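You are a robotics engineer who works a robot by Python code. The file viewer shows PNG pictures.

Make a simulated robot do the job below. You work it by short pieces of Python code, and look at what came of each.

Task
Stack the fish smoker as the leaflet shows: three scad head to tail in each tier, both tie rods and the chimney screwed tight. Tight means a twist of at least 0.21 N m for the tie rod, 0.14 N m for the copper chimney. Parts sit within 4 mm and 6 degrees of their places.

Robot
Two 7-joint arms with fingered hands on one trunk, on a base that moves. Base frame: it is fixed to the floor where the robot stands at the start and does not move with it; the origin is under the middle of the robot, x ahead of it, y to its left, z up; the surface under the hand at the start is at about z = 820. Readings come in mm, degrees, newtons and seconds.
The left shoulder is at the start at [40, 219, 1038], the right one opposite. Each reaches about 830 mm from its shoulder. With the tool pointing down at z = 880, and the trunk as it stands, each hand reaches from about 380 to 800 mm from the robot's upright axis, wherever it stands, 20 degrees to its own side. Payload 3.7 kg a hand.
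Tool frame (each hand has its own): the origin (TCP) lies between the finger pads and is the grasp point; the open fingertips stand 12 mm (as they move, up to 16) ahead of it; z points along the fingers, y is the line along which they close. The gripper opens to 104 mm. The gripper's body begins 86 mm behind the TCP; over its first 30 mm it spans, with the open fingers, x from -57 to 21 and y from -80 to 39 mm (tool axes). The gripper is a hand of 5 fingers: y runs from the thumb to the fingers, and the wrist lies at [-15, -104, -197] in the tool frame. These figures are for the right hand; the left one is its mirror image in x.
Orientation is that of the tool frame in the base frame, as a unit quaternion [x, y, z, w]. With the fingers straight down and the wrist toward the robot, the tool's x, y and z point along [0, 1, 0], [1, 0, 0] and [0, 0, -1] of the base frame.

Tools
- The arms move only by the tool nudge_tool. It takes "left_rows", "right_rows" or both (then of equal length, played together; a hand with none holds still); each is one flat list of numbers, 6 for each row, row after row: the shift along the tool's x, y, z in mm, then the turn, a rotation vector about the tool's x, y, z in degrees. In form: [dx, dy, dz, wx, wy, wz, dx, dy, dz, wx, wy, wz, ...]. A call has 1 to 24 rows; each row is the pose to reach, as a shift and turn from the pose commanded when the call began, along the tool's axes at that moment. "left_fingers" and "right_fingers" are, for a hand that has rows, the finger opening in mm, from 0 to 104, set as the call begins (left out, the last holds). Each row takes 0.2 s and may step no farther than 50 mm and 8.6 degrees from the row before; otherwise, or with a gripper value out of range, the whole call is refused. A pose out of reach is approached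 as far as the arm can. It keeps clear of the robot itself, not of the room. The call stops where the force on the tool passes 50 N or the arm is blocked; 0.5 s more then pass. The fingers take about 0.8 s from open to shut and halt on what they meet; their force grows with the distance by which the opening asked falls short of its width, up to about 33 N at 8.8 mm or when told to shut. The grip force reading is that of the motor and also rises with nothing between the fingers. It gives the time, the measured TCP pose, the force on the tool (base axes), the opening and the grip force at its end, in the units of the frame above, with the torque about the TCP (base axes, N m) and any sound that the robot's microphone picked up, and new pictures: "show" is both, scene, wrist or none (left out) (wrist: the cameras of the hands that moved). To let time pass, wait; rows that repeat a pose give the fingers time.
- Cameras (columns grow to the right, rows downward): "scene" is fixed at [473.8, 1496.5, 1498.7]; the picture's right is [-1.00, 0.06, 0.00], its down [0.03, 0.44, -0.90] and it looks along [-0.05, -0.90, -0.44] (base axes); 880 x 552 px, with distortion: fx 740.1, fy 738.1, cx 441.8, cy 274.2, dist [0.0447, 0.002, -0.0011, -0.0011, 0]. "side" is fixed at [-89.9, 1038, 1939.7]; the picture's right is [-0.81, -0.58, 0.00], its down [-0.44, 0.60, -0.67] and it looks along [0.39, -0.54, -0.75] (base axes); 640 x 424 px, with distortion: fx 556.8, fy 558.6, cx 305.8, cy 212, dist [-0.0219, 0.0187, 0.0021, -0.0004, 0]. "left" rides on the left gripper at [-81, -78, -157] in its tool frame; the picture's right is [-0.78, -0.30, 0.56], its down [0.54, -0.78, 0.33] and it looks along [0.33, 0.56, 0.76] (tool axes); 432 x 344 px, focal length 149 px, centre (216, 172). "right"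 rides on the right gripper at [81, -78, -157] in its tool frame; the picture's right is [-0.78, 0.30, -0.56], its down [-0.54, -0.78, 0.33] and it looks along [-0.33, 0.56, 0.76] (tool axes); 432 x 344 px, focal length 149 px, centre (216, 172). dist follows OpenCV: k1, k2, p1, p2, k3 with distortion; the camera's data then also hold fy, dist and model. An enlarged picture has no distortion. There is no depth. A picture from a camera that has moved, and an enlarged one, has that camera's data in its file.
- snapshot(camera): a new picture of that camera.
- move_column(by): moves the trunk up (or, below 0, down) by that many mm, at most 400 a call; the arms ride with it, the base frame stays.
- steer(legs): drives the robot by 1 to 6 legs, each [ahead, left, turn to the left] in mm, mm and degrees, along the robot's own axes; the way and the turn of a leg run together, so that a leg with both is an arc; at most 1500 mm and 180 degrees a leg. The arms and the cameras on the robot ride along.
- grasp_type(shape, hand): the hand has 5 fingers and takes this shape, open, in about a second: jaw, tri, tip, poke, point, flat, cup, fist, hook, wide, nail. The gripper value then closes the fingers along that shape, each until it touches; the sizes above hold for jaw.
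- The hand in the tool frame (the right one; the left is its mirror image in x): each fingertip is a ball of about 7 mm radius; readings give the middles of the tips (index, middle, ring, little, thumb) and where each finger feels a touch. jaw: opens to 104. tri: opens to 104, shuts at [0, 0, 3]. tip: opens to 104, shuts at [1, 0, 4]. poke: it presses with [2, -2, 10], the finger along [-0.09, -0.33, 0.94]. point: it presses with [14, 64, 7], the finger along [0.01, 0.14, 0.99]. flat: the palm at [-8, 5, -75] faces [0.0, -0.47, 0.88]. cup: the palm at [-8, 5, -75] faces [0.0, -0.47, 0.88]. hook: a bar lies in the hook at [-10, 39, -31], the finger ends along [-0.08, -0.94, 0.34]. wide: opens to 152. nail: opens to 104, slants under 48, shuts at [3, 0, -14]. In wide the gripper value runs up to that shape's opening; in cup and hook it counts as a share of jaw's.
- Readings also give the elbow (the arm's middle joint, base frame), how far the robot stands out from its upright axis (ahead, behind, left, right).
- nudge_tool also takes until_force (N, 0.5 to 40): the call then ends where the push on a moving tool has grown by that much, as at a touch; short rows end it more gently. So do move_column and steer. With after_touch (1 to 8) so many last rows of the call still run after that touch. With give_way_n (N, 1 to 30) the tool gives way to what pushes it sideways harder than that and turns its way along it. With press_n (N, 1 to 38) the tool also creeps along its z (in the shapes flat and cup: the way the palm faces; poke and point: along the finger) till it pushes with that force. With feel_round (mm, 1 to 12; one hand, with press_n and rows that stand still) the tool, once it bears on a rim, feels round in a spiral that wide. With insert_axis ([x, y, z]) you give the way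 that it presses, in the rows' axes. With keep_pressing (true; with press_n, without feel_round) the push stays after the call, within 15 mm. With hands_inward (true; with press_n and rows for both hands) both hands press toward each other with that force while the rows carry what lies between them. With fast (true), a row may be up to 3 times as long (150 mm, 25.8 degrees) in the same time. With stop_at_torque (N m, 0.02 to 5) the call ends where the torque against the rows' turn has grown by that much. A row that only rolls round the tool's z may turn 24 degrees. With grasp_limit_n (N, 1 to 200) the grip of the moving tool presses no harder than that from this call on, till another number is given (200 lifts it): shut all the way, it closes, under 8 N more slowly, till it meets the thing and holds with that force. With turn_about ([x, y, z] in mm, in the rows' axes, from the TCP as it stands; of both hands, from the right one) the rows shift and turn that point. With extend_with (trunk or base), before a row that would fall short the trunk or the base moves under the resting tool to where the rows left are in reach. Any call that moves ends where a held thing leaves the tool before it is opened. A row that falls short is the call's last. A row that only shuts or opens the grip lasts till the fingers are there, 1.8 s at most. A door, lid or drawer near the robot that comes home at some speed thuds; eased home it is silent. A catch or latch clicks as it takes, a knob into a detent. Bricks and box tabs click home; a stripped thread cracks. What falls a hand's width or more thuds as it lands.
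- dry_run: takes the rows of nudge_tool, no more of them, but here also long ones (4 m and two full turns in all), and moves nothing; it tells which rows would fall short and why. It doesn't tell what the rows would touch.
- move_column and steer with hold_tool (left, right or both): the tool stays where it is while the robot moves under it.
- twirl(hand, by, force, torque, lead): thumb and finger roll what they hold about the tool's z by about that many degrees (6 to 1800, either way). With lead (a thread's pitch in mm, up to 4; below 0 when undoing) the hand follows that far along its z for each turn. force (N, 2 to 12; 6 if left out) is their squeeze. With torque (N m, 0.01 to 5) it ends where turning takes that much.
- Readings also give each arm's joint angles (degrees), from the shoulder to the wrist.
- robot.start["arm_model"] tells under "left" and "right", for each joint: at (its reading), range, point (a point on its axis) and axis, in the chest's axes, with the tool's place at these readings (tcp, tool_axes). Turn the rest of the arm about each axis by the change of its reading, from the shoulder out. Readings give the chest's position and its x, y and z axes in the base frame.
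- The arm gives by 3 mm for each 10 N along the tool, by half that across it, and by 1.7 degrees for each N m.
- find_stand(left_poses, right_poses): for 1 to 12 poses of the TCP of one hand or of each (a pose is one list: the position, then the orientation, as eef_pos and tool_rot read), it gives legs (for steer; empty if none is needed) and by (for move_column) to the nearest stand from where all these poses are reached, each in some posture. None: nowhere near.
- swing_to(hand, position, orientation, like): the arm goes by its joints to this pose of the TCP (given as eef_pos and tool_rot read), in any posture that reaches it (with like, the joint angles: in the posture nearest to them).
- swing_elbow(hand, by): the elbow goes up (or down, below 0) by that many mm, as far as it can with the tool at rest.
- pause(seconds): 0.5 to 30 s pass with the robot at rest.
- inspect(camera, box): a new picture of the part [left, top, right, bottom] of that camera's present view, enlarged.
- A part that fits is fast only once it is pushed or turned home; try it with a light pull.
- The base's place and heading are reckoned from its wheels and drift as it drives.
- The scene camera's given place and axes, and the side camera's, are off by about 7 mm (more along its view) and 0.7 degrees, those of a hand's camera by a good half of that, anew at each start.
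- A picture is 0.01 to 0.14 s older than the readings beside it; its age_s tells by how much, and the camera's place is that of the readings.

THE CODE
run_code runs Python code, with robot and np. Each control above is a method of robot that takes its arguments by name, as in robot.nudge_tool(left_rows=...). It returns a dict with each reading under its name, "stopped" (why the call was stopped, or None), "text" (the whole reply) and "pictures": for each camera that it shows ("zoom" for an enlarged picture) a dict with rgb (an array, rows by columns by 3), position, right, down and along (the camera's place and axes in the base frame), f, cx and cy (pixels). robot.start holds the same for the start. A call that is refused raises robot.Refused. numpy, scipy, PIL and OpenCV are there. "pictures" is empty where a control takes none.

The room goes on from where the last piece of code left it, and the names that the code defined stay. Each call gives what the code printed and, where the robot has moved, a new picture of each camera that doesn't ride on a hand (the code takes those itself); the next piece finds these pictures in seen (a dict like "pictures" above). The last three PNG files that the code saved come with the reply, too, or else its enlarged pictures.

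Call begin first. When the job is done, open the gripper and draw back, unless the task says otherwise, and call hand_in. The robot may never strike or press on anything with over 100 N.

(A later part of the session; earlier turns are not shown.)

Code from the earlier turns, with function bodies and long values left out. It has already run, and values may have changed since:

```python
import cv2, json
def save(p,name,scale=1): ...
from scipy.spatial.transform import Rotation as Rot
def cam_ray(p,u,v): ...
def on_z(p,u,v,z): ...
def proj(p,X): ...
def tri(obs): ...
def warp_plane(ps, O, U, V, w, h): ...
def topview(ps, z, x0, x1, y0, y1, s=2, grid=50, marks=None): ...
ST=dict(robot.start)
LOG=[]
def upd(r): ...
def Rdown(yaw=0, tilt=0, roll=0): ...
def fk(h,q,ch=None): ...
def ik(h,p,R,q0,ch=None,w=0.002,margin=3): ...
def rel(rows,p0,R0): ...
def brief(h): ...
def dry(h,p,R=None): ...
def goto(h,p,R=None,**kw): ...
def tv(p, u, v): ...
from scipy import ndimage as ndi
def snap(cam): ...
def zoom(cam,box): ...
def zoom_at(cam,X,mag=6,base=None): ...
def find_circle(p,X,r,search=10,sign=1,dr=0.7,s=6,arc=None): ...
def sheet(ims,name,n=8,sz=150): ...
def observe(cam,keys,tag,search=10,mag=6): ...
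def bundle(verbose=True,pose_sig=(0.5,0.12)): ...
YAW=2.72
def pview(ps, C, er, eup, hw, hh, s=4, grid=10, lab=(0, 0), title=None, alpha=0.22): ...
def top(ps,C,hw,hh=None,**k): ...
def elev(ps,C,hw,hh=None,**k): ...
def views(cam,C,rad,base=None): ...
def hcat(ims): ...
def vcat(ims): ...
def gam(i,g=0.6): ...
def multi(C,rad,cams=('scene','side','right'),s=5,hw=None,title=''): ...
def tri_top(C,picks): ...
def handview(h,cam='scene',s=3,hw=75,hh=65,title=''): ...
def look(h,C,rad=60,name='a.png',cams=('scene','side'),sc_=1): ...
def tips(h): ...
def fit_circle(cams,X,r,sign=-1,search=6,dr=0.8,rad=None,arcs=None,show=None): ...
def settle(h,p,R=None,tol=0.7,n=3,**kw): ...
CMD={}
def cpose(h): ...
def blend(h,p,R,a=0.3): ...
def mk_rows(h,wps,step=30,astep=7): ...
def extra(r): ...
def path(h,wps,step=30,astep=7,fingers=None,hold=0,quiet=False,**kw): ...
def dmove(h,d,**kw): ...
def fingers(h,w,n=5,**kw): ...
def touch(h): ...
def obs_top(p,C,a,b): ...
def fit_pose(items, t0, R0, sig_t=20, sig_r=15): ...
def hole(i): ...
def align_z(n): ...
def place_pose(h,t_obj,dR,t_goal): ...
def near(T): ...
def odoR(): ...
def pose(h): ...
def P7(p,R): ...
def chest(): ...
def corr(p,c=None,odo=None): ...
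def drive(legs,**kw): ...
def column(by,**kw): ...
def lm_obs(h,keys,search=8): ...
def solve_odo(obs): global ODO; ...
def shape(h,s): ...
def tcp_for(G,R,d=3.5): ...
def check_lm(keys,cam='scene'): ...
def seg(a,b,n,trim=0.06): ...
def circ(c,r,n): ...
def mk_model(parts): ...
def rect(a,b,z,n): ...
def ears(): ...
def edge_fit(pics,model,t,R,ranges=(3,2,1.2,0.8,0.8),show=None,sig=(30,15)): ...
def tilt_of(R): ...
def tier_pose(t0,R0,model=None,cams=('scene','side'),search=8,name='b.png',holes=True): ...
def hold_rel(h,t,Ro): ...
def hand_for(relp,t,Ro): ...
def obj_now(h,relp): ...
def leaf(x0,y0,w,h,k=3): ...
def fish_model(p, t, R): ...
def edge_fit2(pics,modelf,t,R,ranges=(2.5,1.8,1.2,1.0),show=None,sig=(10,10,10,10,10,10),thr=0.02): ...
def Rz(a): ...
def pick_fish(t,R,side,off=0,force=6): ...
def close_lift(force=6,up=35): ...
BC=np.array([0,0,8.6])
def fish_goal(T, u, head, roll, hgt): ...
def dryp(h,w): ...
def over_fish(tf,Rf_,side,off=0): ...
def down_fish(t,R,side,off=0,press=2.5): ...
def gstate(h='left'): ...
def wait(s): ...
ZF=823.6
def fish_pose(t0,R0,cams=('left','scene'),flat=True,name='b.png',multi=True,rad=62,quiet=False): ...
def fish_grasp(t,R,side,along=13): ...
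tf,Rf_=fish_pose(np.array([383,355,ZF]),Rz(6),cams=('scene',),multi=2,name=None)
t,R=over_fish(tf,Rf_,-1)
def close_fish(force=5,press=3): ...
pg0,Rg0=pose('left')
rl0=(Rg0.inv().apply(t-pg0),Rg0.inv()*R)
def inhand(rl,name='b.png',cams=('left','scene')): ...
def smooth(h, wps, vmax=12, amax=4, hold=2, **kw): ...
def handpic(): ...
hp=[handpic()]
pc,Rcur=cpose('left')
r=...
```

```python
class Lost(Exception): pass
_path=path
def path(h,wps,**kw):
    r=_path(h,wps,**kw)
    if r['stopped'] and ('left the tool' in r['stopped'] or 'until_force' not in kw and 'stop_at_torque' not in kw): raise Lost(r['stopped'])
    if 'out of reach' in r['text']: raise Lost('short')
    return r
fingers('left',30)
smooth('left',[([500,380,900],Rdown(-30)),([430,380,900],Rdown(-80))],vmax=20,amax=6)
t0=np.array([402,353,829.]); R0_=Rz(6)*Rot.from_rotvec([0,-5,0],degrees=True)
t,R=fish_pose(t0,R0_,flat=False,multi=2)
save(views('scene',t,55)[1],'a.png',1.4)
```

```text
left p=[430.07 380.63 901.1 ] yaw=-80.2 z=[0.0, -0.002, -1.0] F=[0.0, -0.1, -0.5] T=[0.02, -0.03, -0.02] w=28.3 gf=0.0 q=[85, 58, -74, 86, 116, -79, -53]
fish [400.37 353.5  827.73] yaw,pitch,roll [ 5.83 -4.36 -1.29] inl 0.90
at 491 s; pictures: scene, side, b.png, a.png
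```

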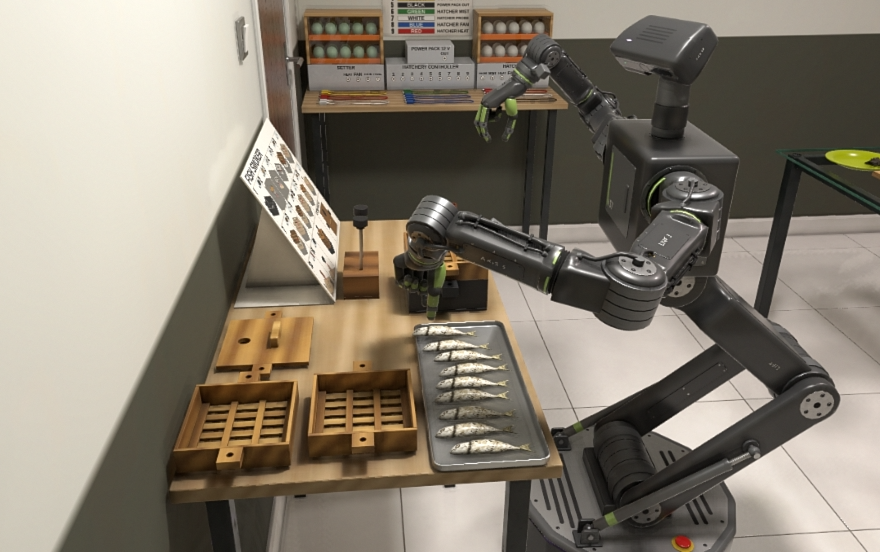

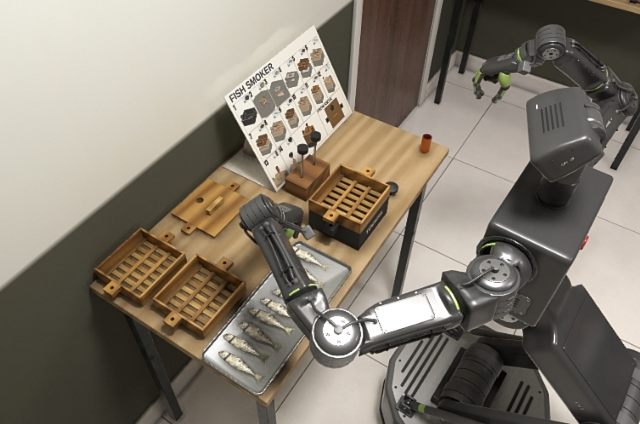

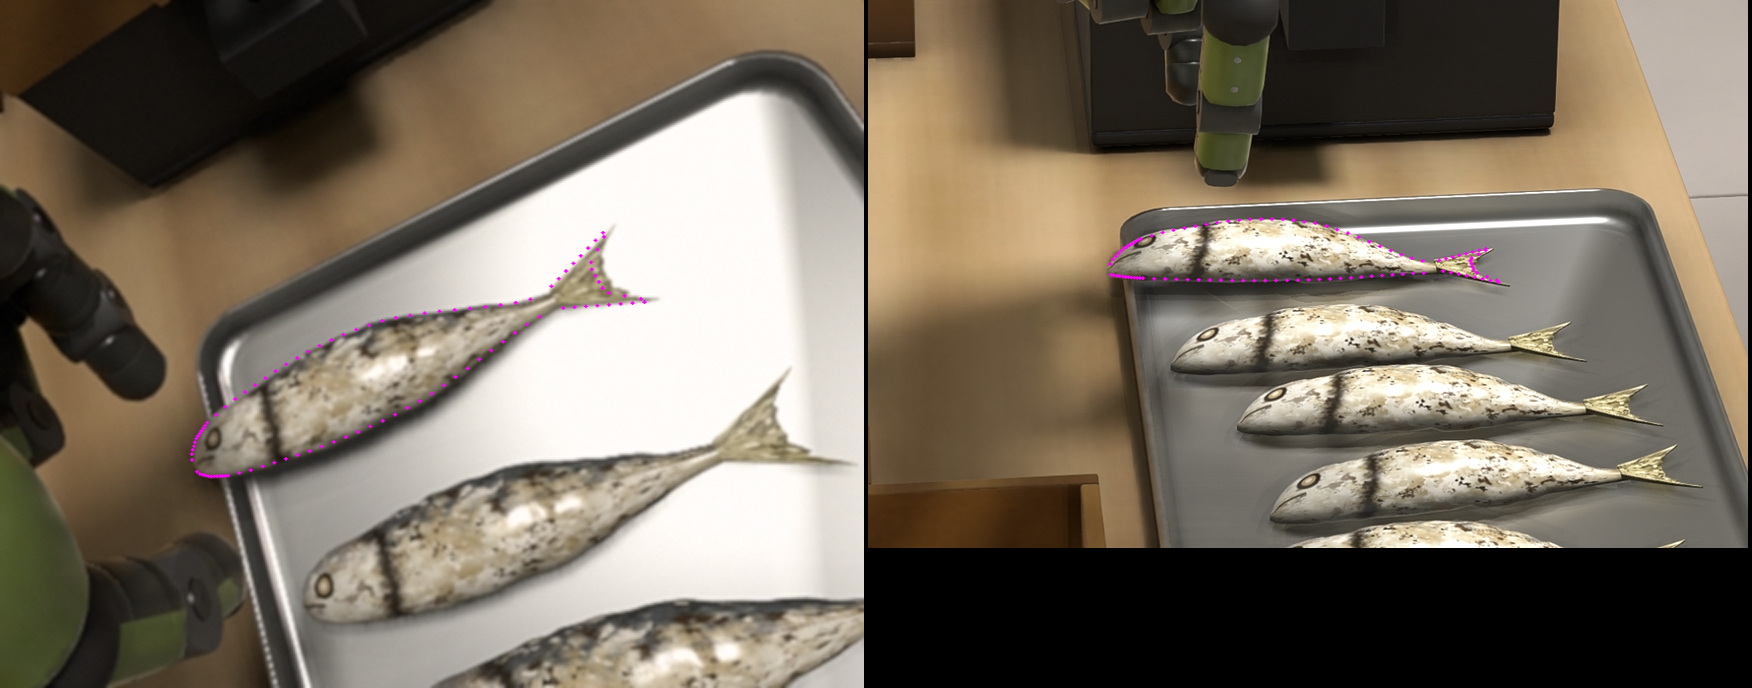

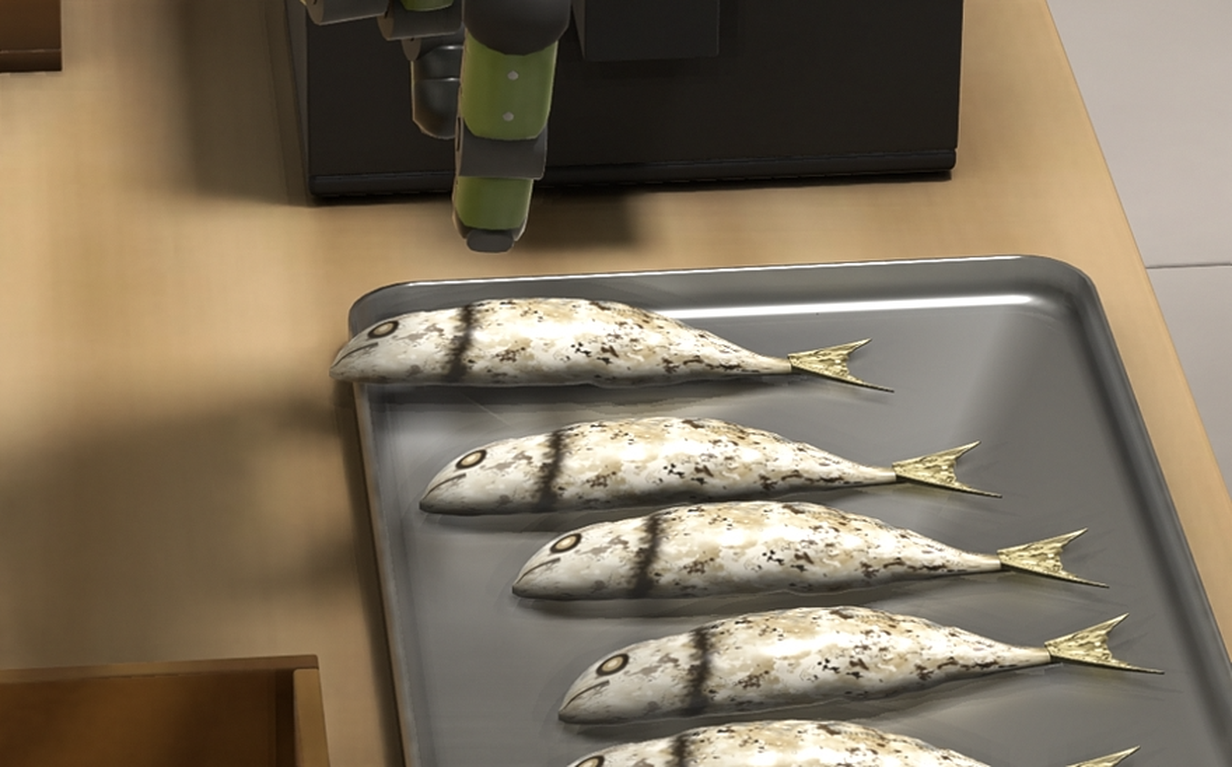

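```python
import re
def touch_arr(h='left'):
    l=touch(h)
    if not l: return [None]*5
    return json.loads(l[0].split(': ',1)[1].replace(', -,',', null,').replace(', -,',', null,').replace('[-,','[null,').replace(', -]',', null]'))
def sample(n=6,h='left'):
    T=[];Fp=[];W=[]
    for i in range(n):
        wait(0.5); ta=touch_arr(h); T.append([x if x is not None else [np.nan]*3 for x in ta]); Fp.append(ST[h+'_fingertips']); W.append(ST[h+'_gripper_width'])
    T=np.nanmean(np.array(T,float),0); Fp=np.mean(Fp,0)
    print('w %.1f gf %.1f'%(np.mean(W),ST[h+'_finger_force']),' | '.join(f'{i}: c{Fp[i]} d{T[i]-Fp[i]}' for i in range(5) if np.isfinite(T[i,0])))
import warnings; warnings.filterwarnings('ignore')
pg,Rh=fish_grasp(t,R,-1); print(pg)
smooth('left',[(pg+[0,1,30],Rh)],vmax=12)
t,R=fish_pose(t,R,flat=False,multi=False,cams=('left',),name=None); pg2,_=fish_grasp(t,R,-1); CMD.pop('left',None)
goto('left',[pg2[0],pg2[1]+0.5,837.8],Rh,step=3,until_force=2.5,hold=1); print(touch('left'))
fingers('left',0,n=8,grasp_limit_n=5); sample()
dmove('left',[0,0,4],step=1,hold=1); sample()
inhand((Rh.inv().apply(t-np.array([pg2[0],pg2[1],837.8])),Rh.inv()*R))
```

```text
[413.27 354.82 836.  ]
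left p=[413.16 355.55 865.5 ] yaw=-84.4 z=[-0.002, -0.0, -1.0] F=[0.1, 0.3, -0.1] T=[0.0, 0.0, 0.0] w=28.3 gf=0.0 q=[81, 58, -74, 92, 115, -75, -54]
fish [398.8  352.15 827.05] yaw,pitch,roll [ 4.87 -3.3  -1.67] inl 0.82
left p=[412.06 353.85 838.8 ] yaw=-83.9 z=[-0.002, 0.002, -1.0] F=[0.6, -1.0, 0.5] T=[0.01, -0.03, 0.0] w=28.3 gf=0.0 q=[78, 59, -75, 92, 113, -72, -55]
[]
w 8.8 gf 4.4 0: c[-1.8  6.2  1.6] d[ 0.03 -1.75 -6.78] | 4: c[-0.03 -7.63  1.73] d[-0.63  3.25 -6.87]
left p=[411.96 354.05 842.6 ] yaw=-83.9 z=[-0.002, 0.002, -1.0] F=[0.4, -0.2, 0.5] T=[0.01, -0.02, -0.02] w=8.7 gf=4.8 q=[78, 59, -75, 92, 113, -72, -54]
w 8.0 gf 4.8 0: c[-2.    6.23  2.2 ] d[ 0.17 -2.02 -7.35] | 1: c[  8.   -1.7 -56.7] d[ 1.65 11.95 29.15] | 4: c[ 0.2 -7.5  1.8] d[-1.25  3.42 -7.1 ]
in hand [-12.94  -0.7   11.13] rot vs start [-0.07 -0.66  2.3 ]
at 505 s; pictures: scene, side, b.png
```

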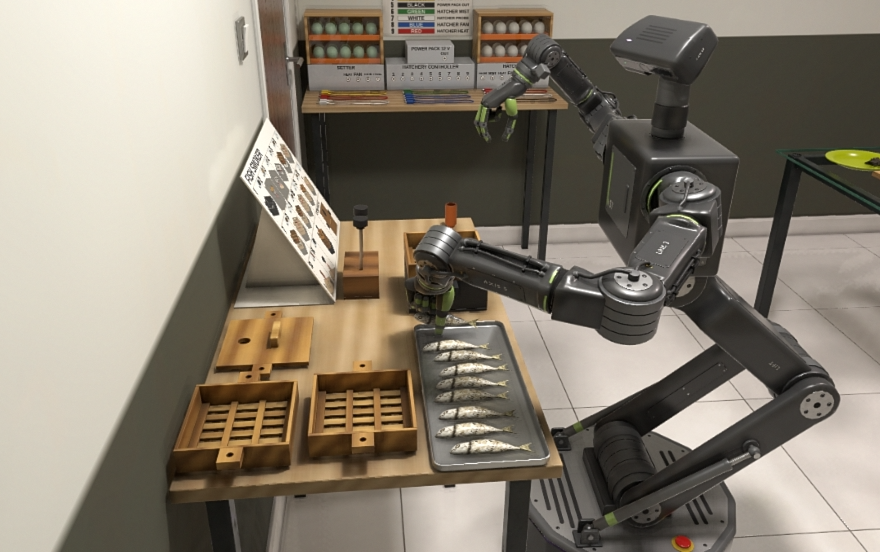

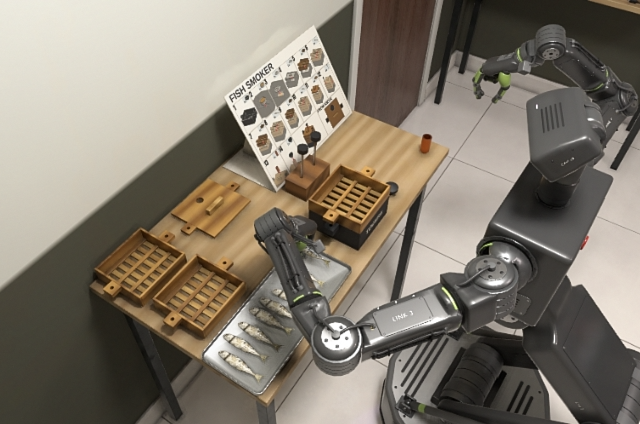

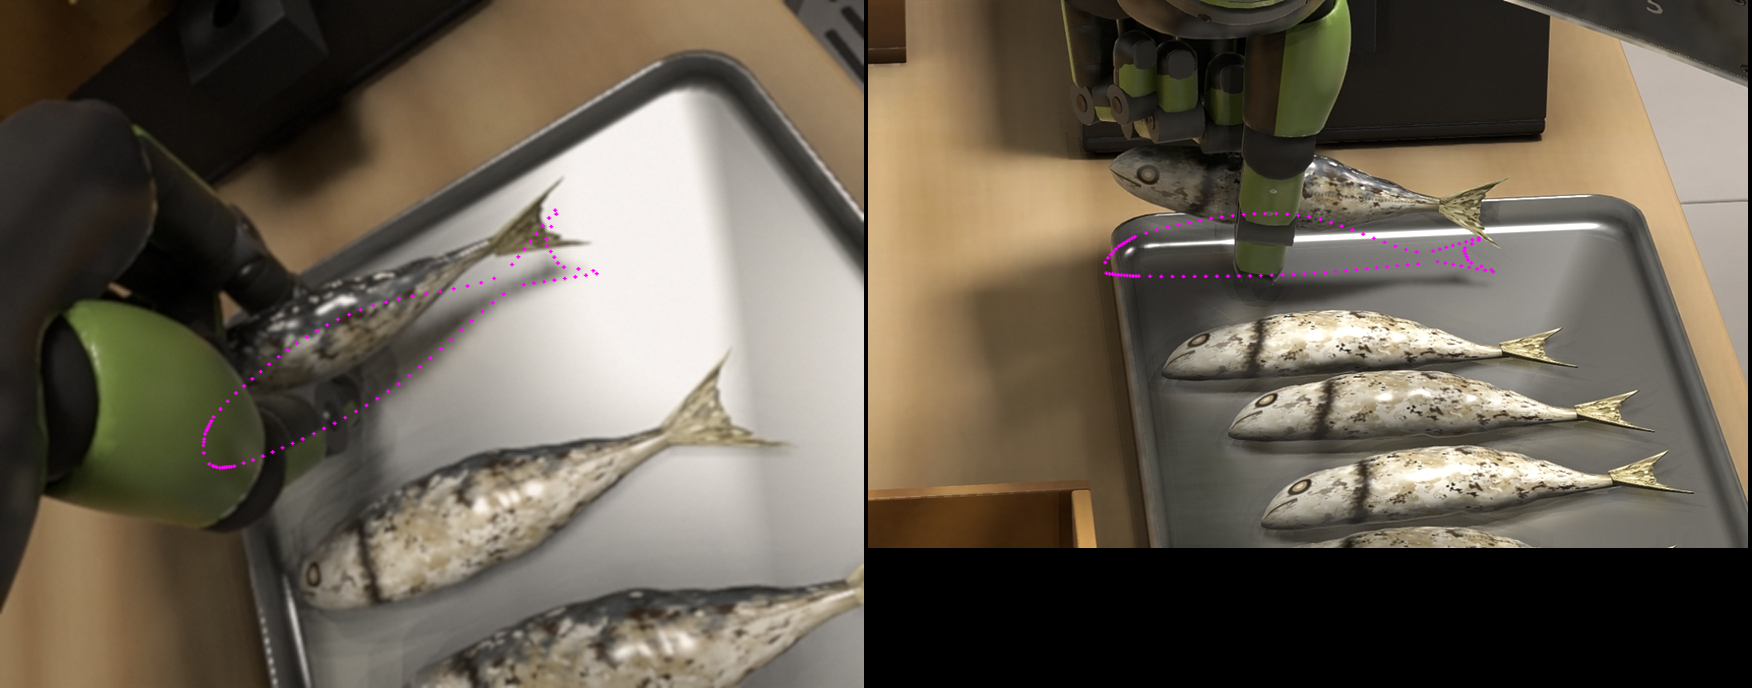

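```python
p,Rh=pose('left'); best=None
pics=[views(c,p+[-10,0,5],62)[1] for c in('left','scene')]
for roll in(-50,-65,-80):
    for dz in(8,12,16):
        R0_=Rz(6)*Rot.from_rotvec([0,-4,0],degrees=True)*Rot.from_rotvec([roll,0,0],degrees=True)
        t0=p+[-13,-1,dz-3]-R0_.apply(BC)
        t,R,inl=edge_fit2(pics,fish_model,t0,R0_,sig=(10,10,10,15,10,10),ranges=(3,2,1.5,1))
        if best is None or inl>best[2]: best=(t,R,inl)
ims=[];t,R,inl=edge_fit2(pics,fish_model,best[0],best[1],ranges=(1,),show=ims); save(hcat(ims),'b.png')
print(t,R.as_euler('ZYX',degrees=True),inl,Rh.inv().apply(t+R.apply(BC+[13,0,0])-p))
pc,Rcur=cpose('left')
smooth('left',[(pc+[0,0,18],Rcur),([545,375,860],Rcur),([545,375,850],Rdown(-40)),([545,375,845],Rdown(YAW))],vmax=10); print(gstate())
save(handview('left',s=7,hw=55,hh=65),'a.png')
```

```text
[400.19 345.42 849.2 ] [  3.99  -3.46 -63.01] 0.5148514851485149 [  0.09  -0.11 -11.08]
left p=[545.57 375.26 845.1 ] yaw=2.6 z=[0.001, -0.001, -1.0] F=[-0.5, 0.5, -1.1] T=[0.0, -0.02, 0.01] w=5.1 gf=4.6 q=[90, 49, -91, 90, 62, -63, 51]
t=514.1 w=5.1 gf=4.6 [-1.8, 4.9, 3.0] [-1.4, -7.5, 2.0] ['left_touch: [[-1.4, 3.1, -3.5], -, -, -, [-0.9, -4.0, -4.3]]']
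at 514 s; pictures: scene, side, b.png, a.png
```

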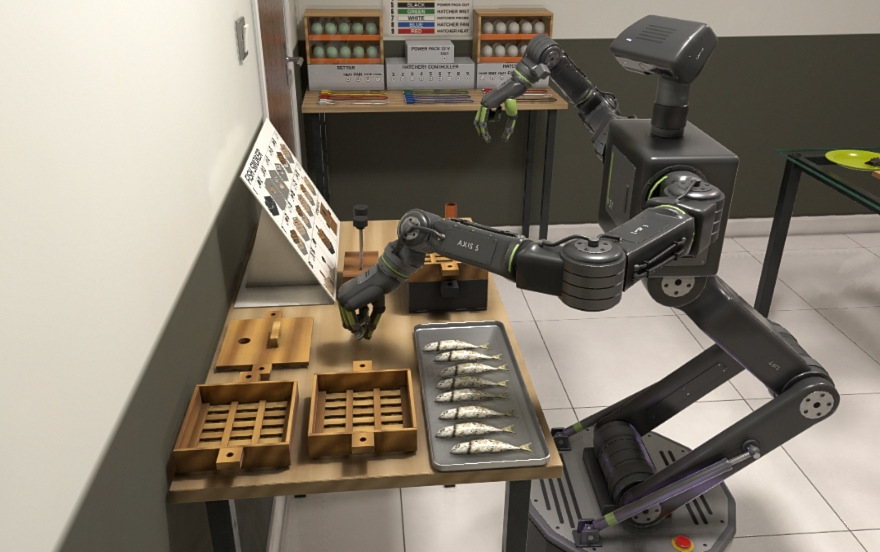

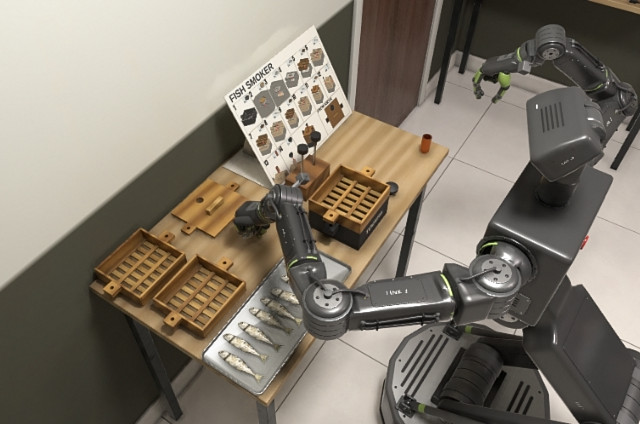

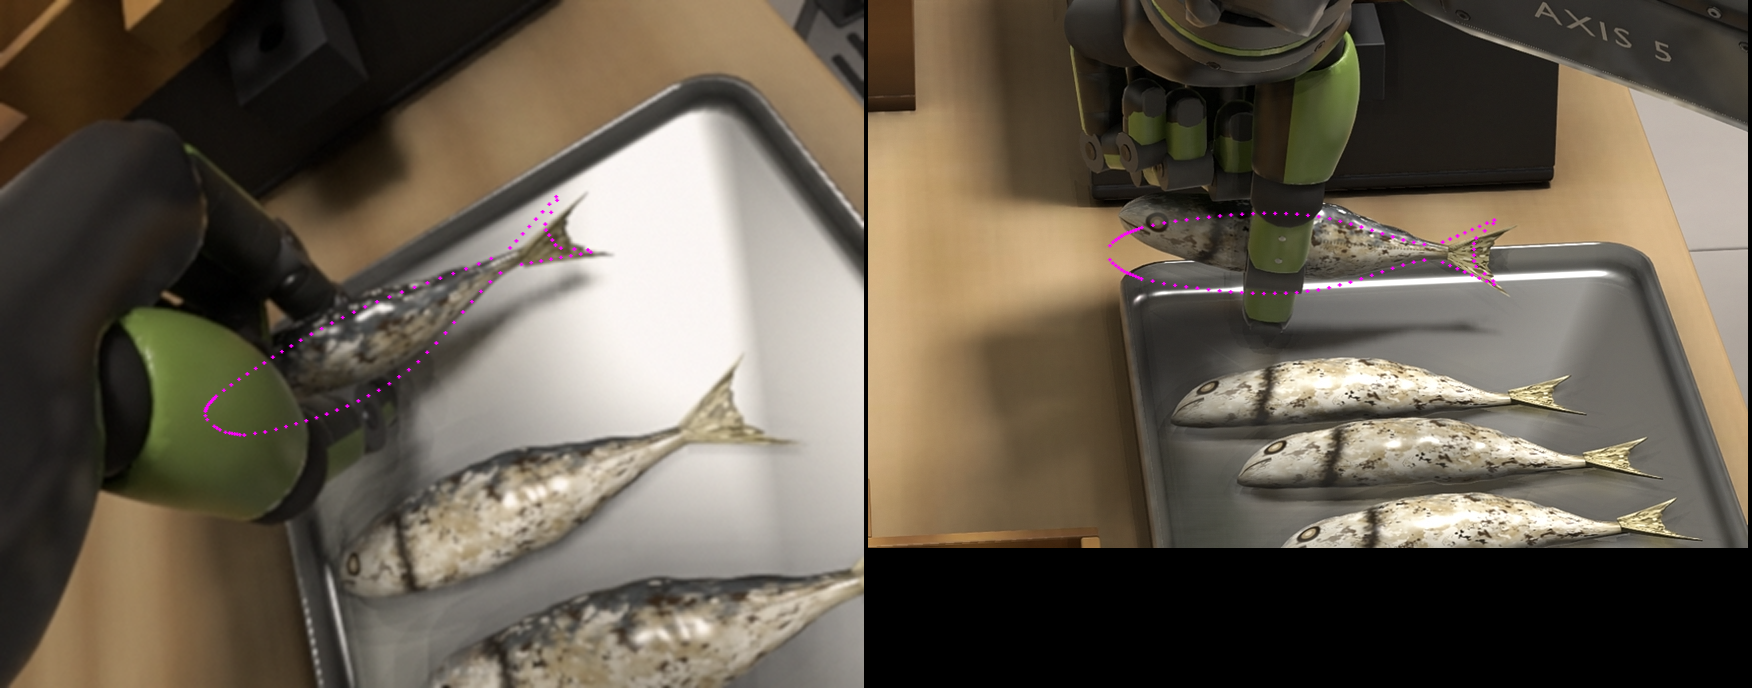

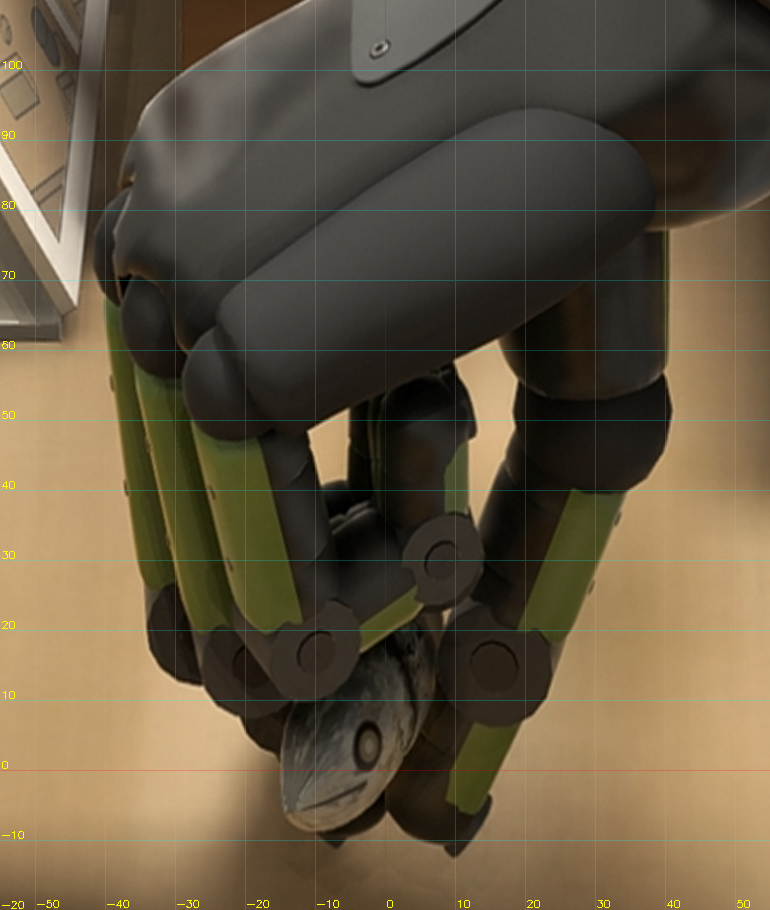

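```python
w=[([515,375,845],Rdown(YAW,32))]
print(dryp('left',w+[([515,375,830],Rdown(YAW,32))]))
smooth('left',w,vmax=10,amax=4)
goto('left',[515,375,828],None,step=1.5,until_force=1.8); print(gstate())
for wd in(9,13,17,21,25,29):
    fingers('left',wd,n=3); print(gstate())
save(handview('left',s=7,hw=55,hh=65),'a.png')
```

```text
every row is in reach
left p=[514.57 373.78 844.9 ] yaw=2.8 z=[-0.529, -0.025, -0.849] F=[0.2, -0.7, -0.6] T=[0.01, -0.02, 0.02] w=4.0 gf=4.3 q=[91, 34, -89, 59, 88, -87, 28]
  > stopped in row 11 (left hand): the force on the tool changed by as much as was asked; the commanded pose now lies on the row's line, as far along as the tool got
STOPPED: stopped in row 11 (left hand): the force on the tool changed by as much as was asked; the commanded pose now lies on the row's line, as far along as the tool got
left p=[513.97 376.08 832.9 ] yaw=2.8 z=[-0.529, -0.025, -0.849] F=[0.2, 0.1, 0.6] T=[-0.03, 0.0, -0.02] w=5.3 gf=4.7 q=[90, 34, -89, 59, 87, -86, 28]
t=520.7 w=5.3 gf=4.7 [-1.8, 4.9, 3.0] [-1.4, -7.5, 2.0] ['left_touch: [[-1.8, 12.1, -19.1], -, -, -, -]']
t=521.5 w=7.8 gf=0.0 [-2.3, 5.7, 1.9] [-0.6, -8.4, 1.9] ['left_touch: [[-4.7, 5.7, 6.6], -, -, -, -]']
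t=522.8 w=13.3 gf=0.0 [-1.0, 7.8, 1.9] [-0.4, -10.5, 1.5] ['left_touch: [[-4.1, 8.8, 9.1], -, -, -, -]']
t=523.9 w=16.2 gf=0.0 [-0.8, 10.2, 1.5] [-1.7, -12.9, 1.4] ['left_touch: [[-3.9, 9.9, 10.3], -, -, -, -]']
t=525.6 w=22.5 gf=0.0 [0.1, 15.3, 2.9] [0.5, -18.3, 3.2] ['left_touch: [[-3.0, 17.1, 11.0], -, -, -, -]']
t=527.5 w=25.5 gf=0.2 [0.3, 21.4, 3.6] [-0.1, -19.8, 3.1] ['left_touch: [[-2.9, 23.9, 11.5], -, -, -, -]']
t=529.7 w=29.9 gf=0.1 [0.6, 22.3, 3.7] [-0.1, -22.1, 3.1] []
at 530 s; pictures: scene, side, a.png
```

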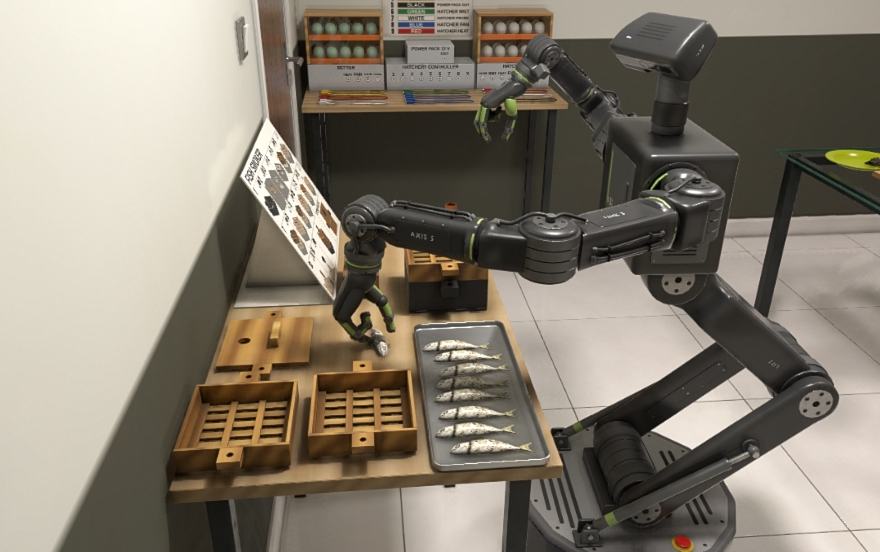

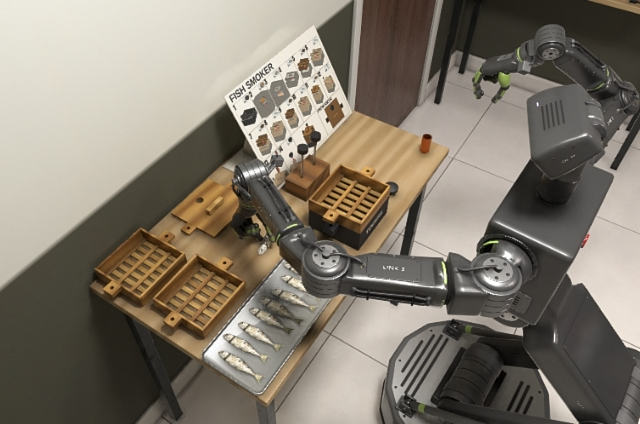

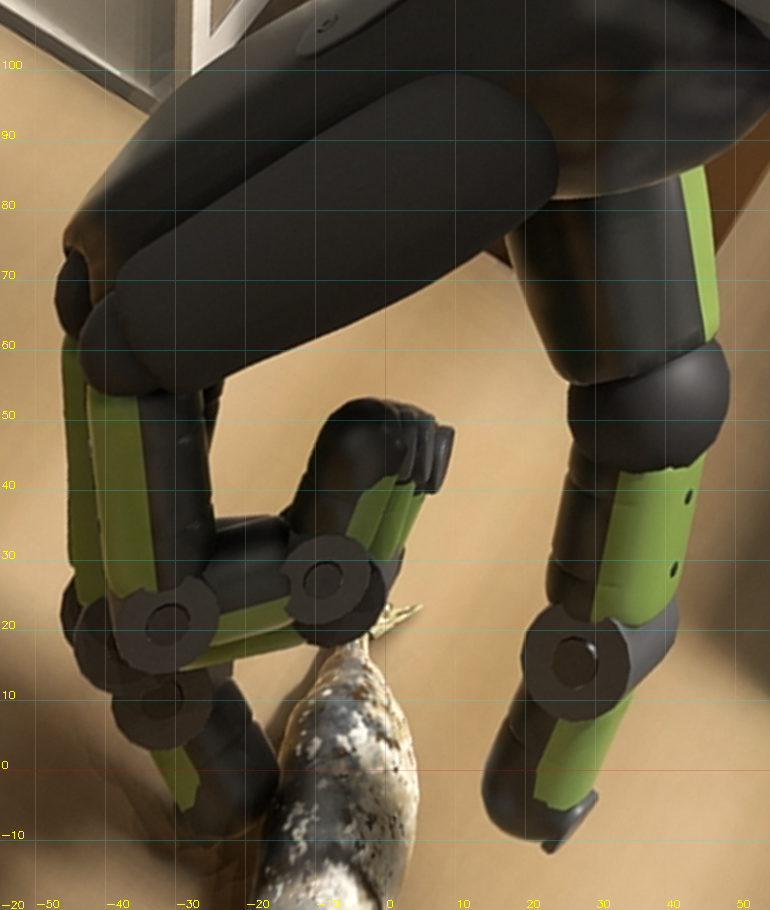

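```python
smooth('left',[([514,376,865],None),([505,376,880],Rdown(YAW))],vmax=12,amax=5)
ZT=821.3
tf,Rf_=fish_pose(np.array([510,362,ZT]),Rz(95),multi=2)
def trial(force,press=3,wclose=0,sh=None,along=13,opening=32,shake=True,floor=ZT,lift=4.5):
    global tf,Rf_
    if sh: shape('left',sh)
    fingers('left',opening)
    pg,Rh=fish_grasp(tf,Rf_,-1,along); pg[2]=floor+12.4
    smooth('left',[(pg+[0,0,24],Rh)],vmax=14,amax=6,quiet=True)
    t,R=fish_pose(tf,Rf_,cams=('left',),name=None,quiet=True); pg,Rh=fish_grasp(t,R,-1,along); pg[2]=floor+12.4; CMD.pop('left',None)
    pg=pg+Rh.apply([-0.2,0.3,0])
    goto('left',pg+[0,0,12],Rh,step=6,quiet=True); goto('left',pg+[0,0,0.8],Rh,step=2,until_force=3,quiet=True)
    r=upd(robot.nudge_tool(left_rows=[0.]*6*4,press_n=press)); LOG.append(r['text']); print('down',pose('left')[0],gstate())
    r=upd(robot.nudge_tool(left_rows=[0.]*6*8,left_fingers=wclose,grasp_limit_n=force,press_n=press)); LOG.append(r['text']); extra(r); CMD.pop('left',None)
    print('shut',pose('left')[0],ST['left_wrist_force'],gstate())
    p0,R0=cpose('left'); res='held'; hp=[handpic()]
    try:
        goto('left',p0+[0,0,lift+press*0.3],R0,step=1.5,hold=1,quiet=True); sample(4); hp.append(handpic())
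        p1=cpose('left')[0]
        if shake:
            for k in range(2):
                path('left',[(p1+d,Rz(a)*R0) for d,a in [([25,0,0],0),([25,25,0],12),([-5,25,0],12),([-5,-20,0],-12),([20,-20,0],-12),([0,0,0],0)]],step=15,astep=5,hold=1,quiet=True)
                sample(3); hp.append(handpic())
    except Lost as e: res='LOST'
    print('RESULT',res); save(hcat(hp),'a.png')
    return res,p0,R0
def putdown(p0,R0,res):
    global tf,Rf_
    p,R=cpose('left')
    if res=='held': goto('left',[p[0],p[1],p0[2]+1],R,step=1.5,quiet=True)
    else: goto('left',p+[0,0,25],R,step=5,quiet=True)
    fingers('left',32); goto('left',[p[0],p[1],p0[2]+35],R,step=8,hold=1,quiet=True)
    t0=p+R.apply([-13,0,0]); t0[2]=ZT
    tf,Rf_=fish_pose(t0,Rz(np.degrees(np.arctan2(R.as_matrix()[1,0],R.as_matrix()[0,0]))),multi=2)
res,p0,R0=trial(14)
```

```text
left p=[503.47 378.69 869.  ] yaw=2.7 z=[-0.01, -0.002, -1.0] F=[0.6, -0.4, -0.3] T=[0.0, 0.0, 0.04] w=27.9 gf=0.1 q=[90, 54, -88, 100, 62, -69, 54]
fish [515.64 356.94 821.3 ] yaw,pitch,roll [105.47   0.     0.  ] inl 0.71
down [511.86 366.48 832.3 ] t=539.5 w=31.1 gf=0.0 [-0.9, 22.5, 3.9] [0.4, -23.4, 2.7] ['left_touch: [[-4.0, 24.8, 11.6], -, -, -, -]']
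shut [511.46 365.38 833.6 ] [1.5, -1.3, 1.9] t=541.5 w=16.6 gf=8.9 [0.2, 14.9, 3.4] [0.3, -18.0, 3.1] ['left_touch: [[0.2, 10.7, 5.6], -, -, -, [0.0, -13.6, 4.6]]']
w 16.4 gf 5.4 0: c[-1.  13.3  4. ] d[ 0.45 -4.38  1.87] | 4: c[ -0.8 -14.8   1.6] d[0.53 3.95 5.28]
w 12.5 gf 5.2 0: c[-1.4  7.4  3.3] d[ 3.33 -0.57  6.87] | 4: c[ -1.5 -10.7   0.6] d[0.57 1.7  7.33]
w 12.6 gf 4.8 0: c[-1.7  7.1  2.6] d[3.67 0.8  7.5 ] | 4: c[-0.7 -9.6  1.4] d[-1.2  -0.87  6.93]
RESULT held
at 556 s; pictures: scene, side, b.png, a.png
```

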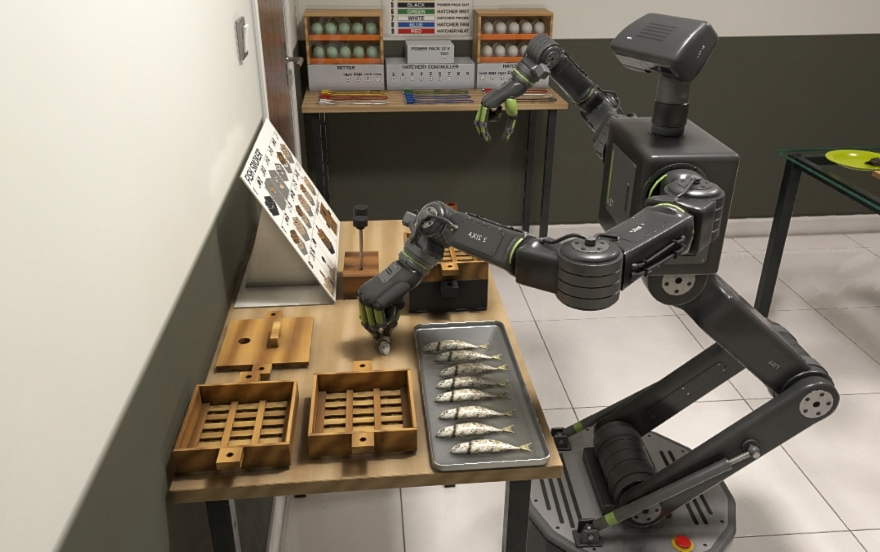

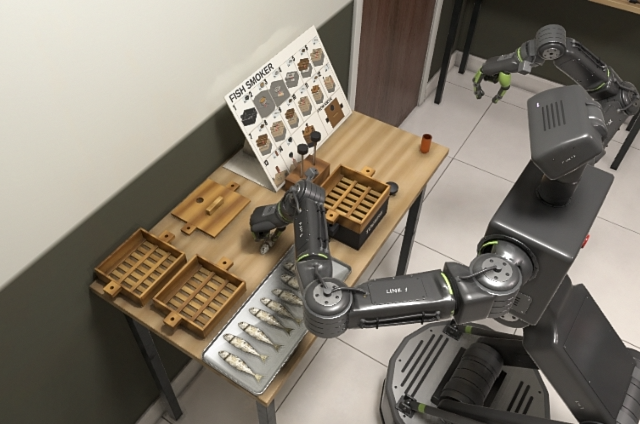

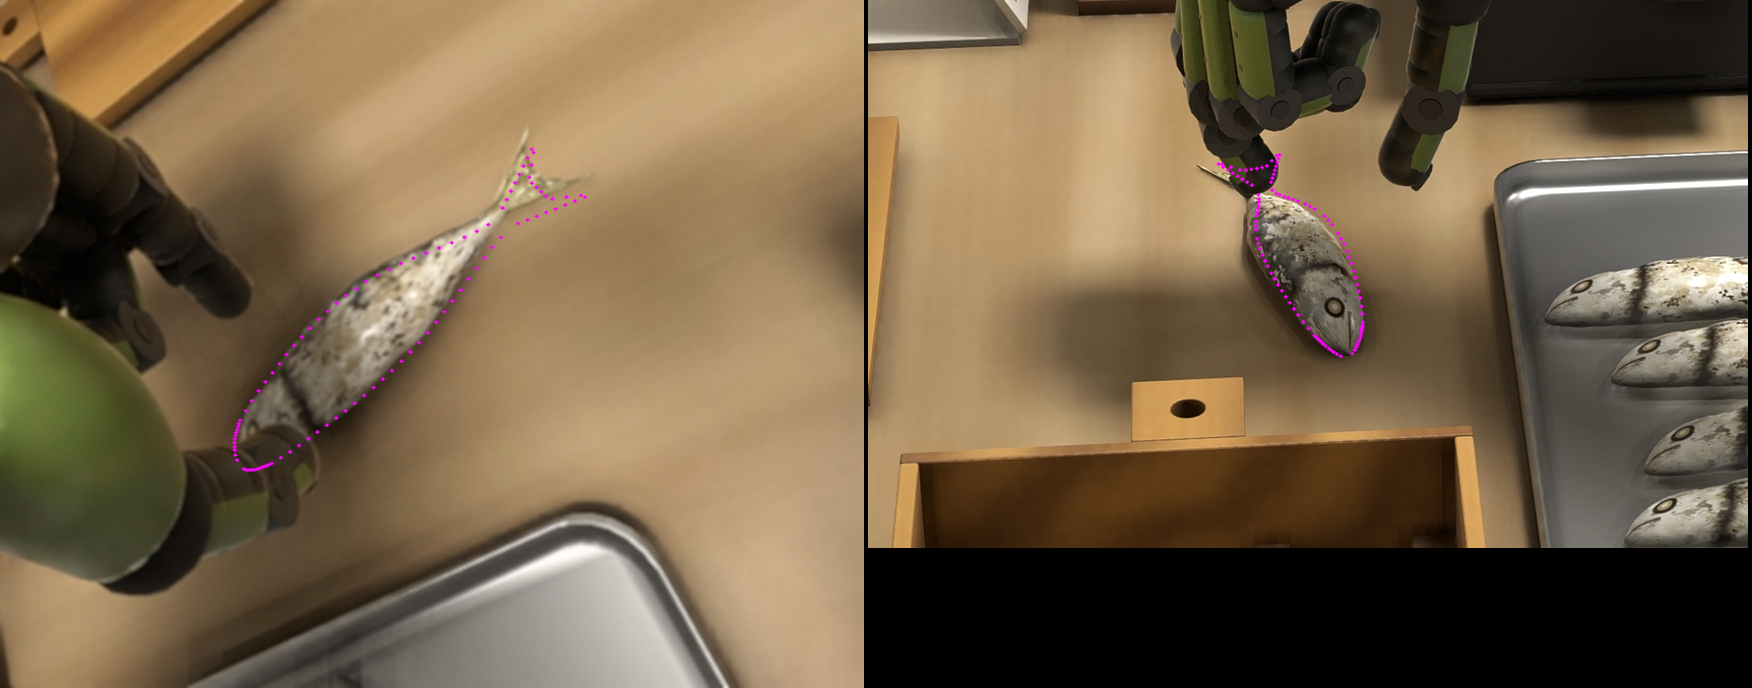

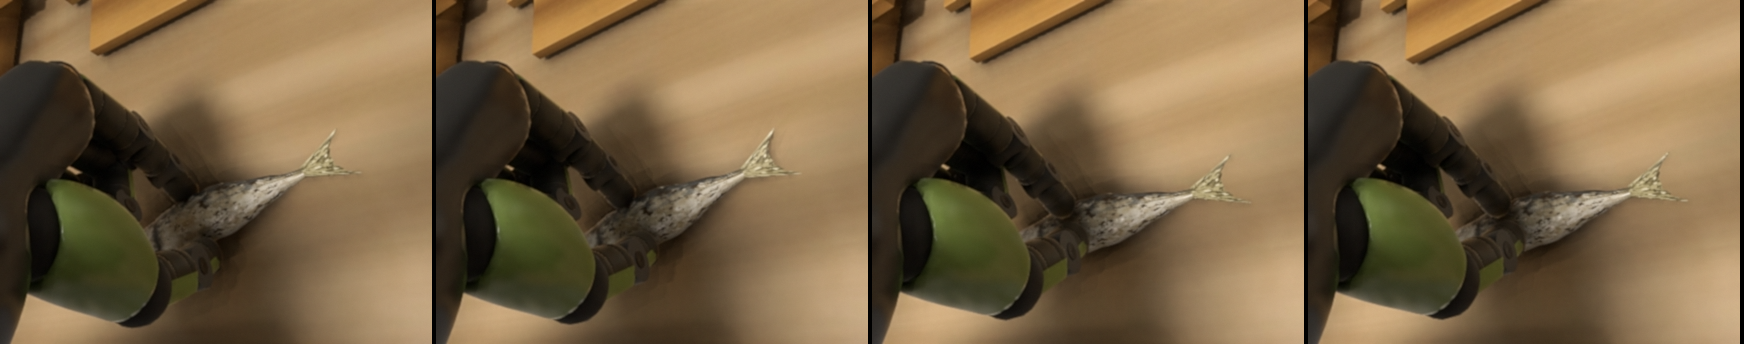

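```python
putdown(p0,R0,'LOST')
res,p0,R0=trial(2,press=2)
```

```text
> stopped in row 4 (left hand): the held thing left the tool; the commanded pose is now the measured one
STOPPED: stopped in row 4 (left hand): the held thing left the tool; the commanded pose is now the measured one
Traceback (most recent call last):
  File "code70", line 2, in <module>
    putdown(p0,R0,'LOST')
    ~~~~~~~^^^^^^^^^^^^^^
  File "code69", line 32, in putdown
    else: goto('left',p+[0,0,25],R,step=5,quiet=True)
          ~~~~^^^^^^^^^^^^^^^^^^^^^^^^^^^^^^^^^^^^^^^
  File "code9", line 60, in goto
    def goto(h,p,R=None,**kw): return path(h,[(p,R)],**kw)
                                      ~~~~^^^^^^^^^^^^^^^^
  File "code65", line 6, in path
    if r['stopped'] and ('left the tool' in r['stopped'] or 'until_force' not in kw and 'stop_at_torque' not in kw): raise Lost(r['stopped'])
                                                                                                                     ^^^^^^^^^^^^^^^^^^^^^^^^
Lost: stopped in row 4 (left hand): the held thing left the tool; the commanded pose is now the measured one
at 557 s; pictures: scene, side
```

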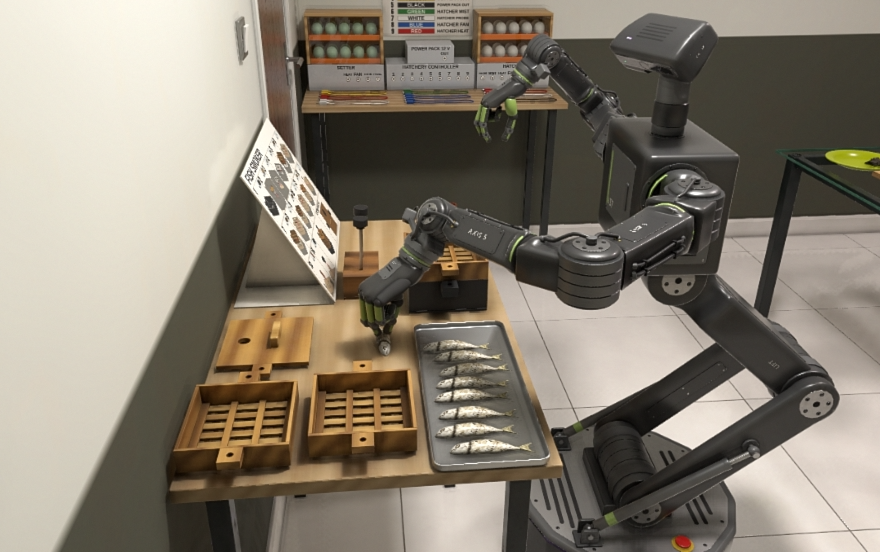

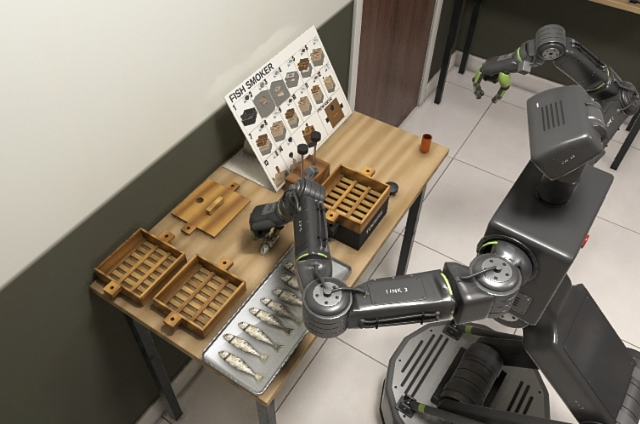

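```python
def putdown(p0,R0,res):
    global tf,Rf_
    p,R=cpose('left')
    if res=='held': goto('left',[p[0],p[1],p0[2]+1.5],R,step=1.5,quiet=True)
    fingers('left',32); goto('left',[p[0],p[1],p0[2]+35],R,step=8,hold=1,quiet=True)
    t0=p+R.apply([-13,0,0]); t0[2]=ZT
    tf,Rf_=fish_pose(t0,Rz(np.degrees(np.arctan2(R.as_matrix()[1,0],R.as_matrix()[0,0]))),multi=2)
putdown(p0,R0,'LOST')
res,p0,R0=trial(2,press=2)
```

```text
fish [511.17 355.36 821.3 ] yaw,pitch,roll [101.2   0.   -0. ] inl 0.63
down [512.36 363.28 831.8 ] t=566.1 w=31.3 gf=0.0 [-0.8, 23.2, 3.9] [0.4, -23.9, 2.8] ['left_touch: [[-2.7, 24.3, 11.8], -, -, -, -]']
shut [512.06 363.48 832.3 ] [-0.1, -1.3, 1.0] t=568.5 w=16.9 gf=2.4 [0.0, 16.2, 5.4] [0.6, -19.3, 4.0] ['left_touch: [[-1.3, 12.1, 7.1], -, -, -, [0.3, -12.7, 4.6]]']
w 16.6 gf 2.3 0: c[ 0.  16.2  5.4] d[-0.95 -5.28  0.55] | 4: c[  0.6 -19.3   4. ] d[-0.25  6.2   2.18]
w 15.1 gf 1.4 0: c[-1. 12.  4.] d[-0.17 -5.47  1.87] | 4: c[ -1.7 -16.3   3.4] d[0.53 4.13 5.07]
w 8.8 gf 1.8 0: c[-1.3  9.5  3.9] d[ 0.13 -2.5   3.9 ] | 4: c[  0.2 -14.4   2.9] d[-0.03  3.33  5.3 ]
RESULT held
at 583 s; pictures: scene, side, b.png, a.png
```

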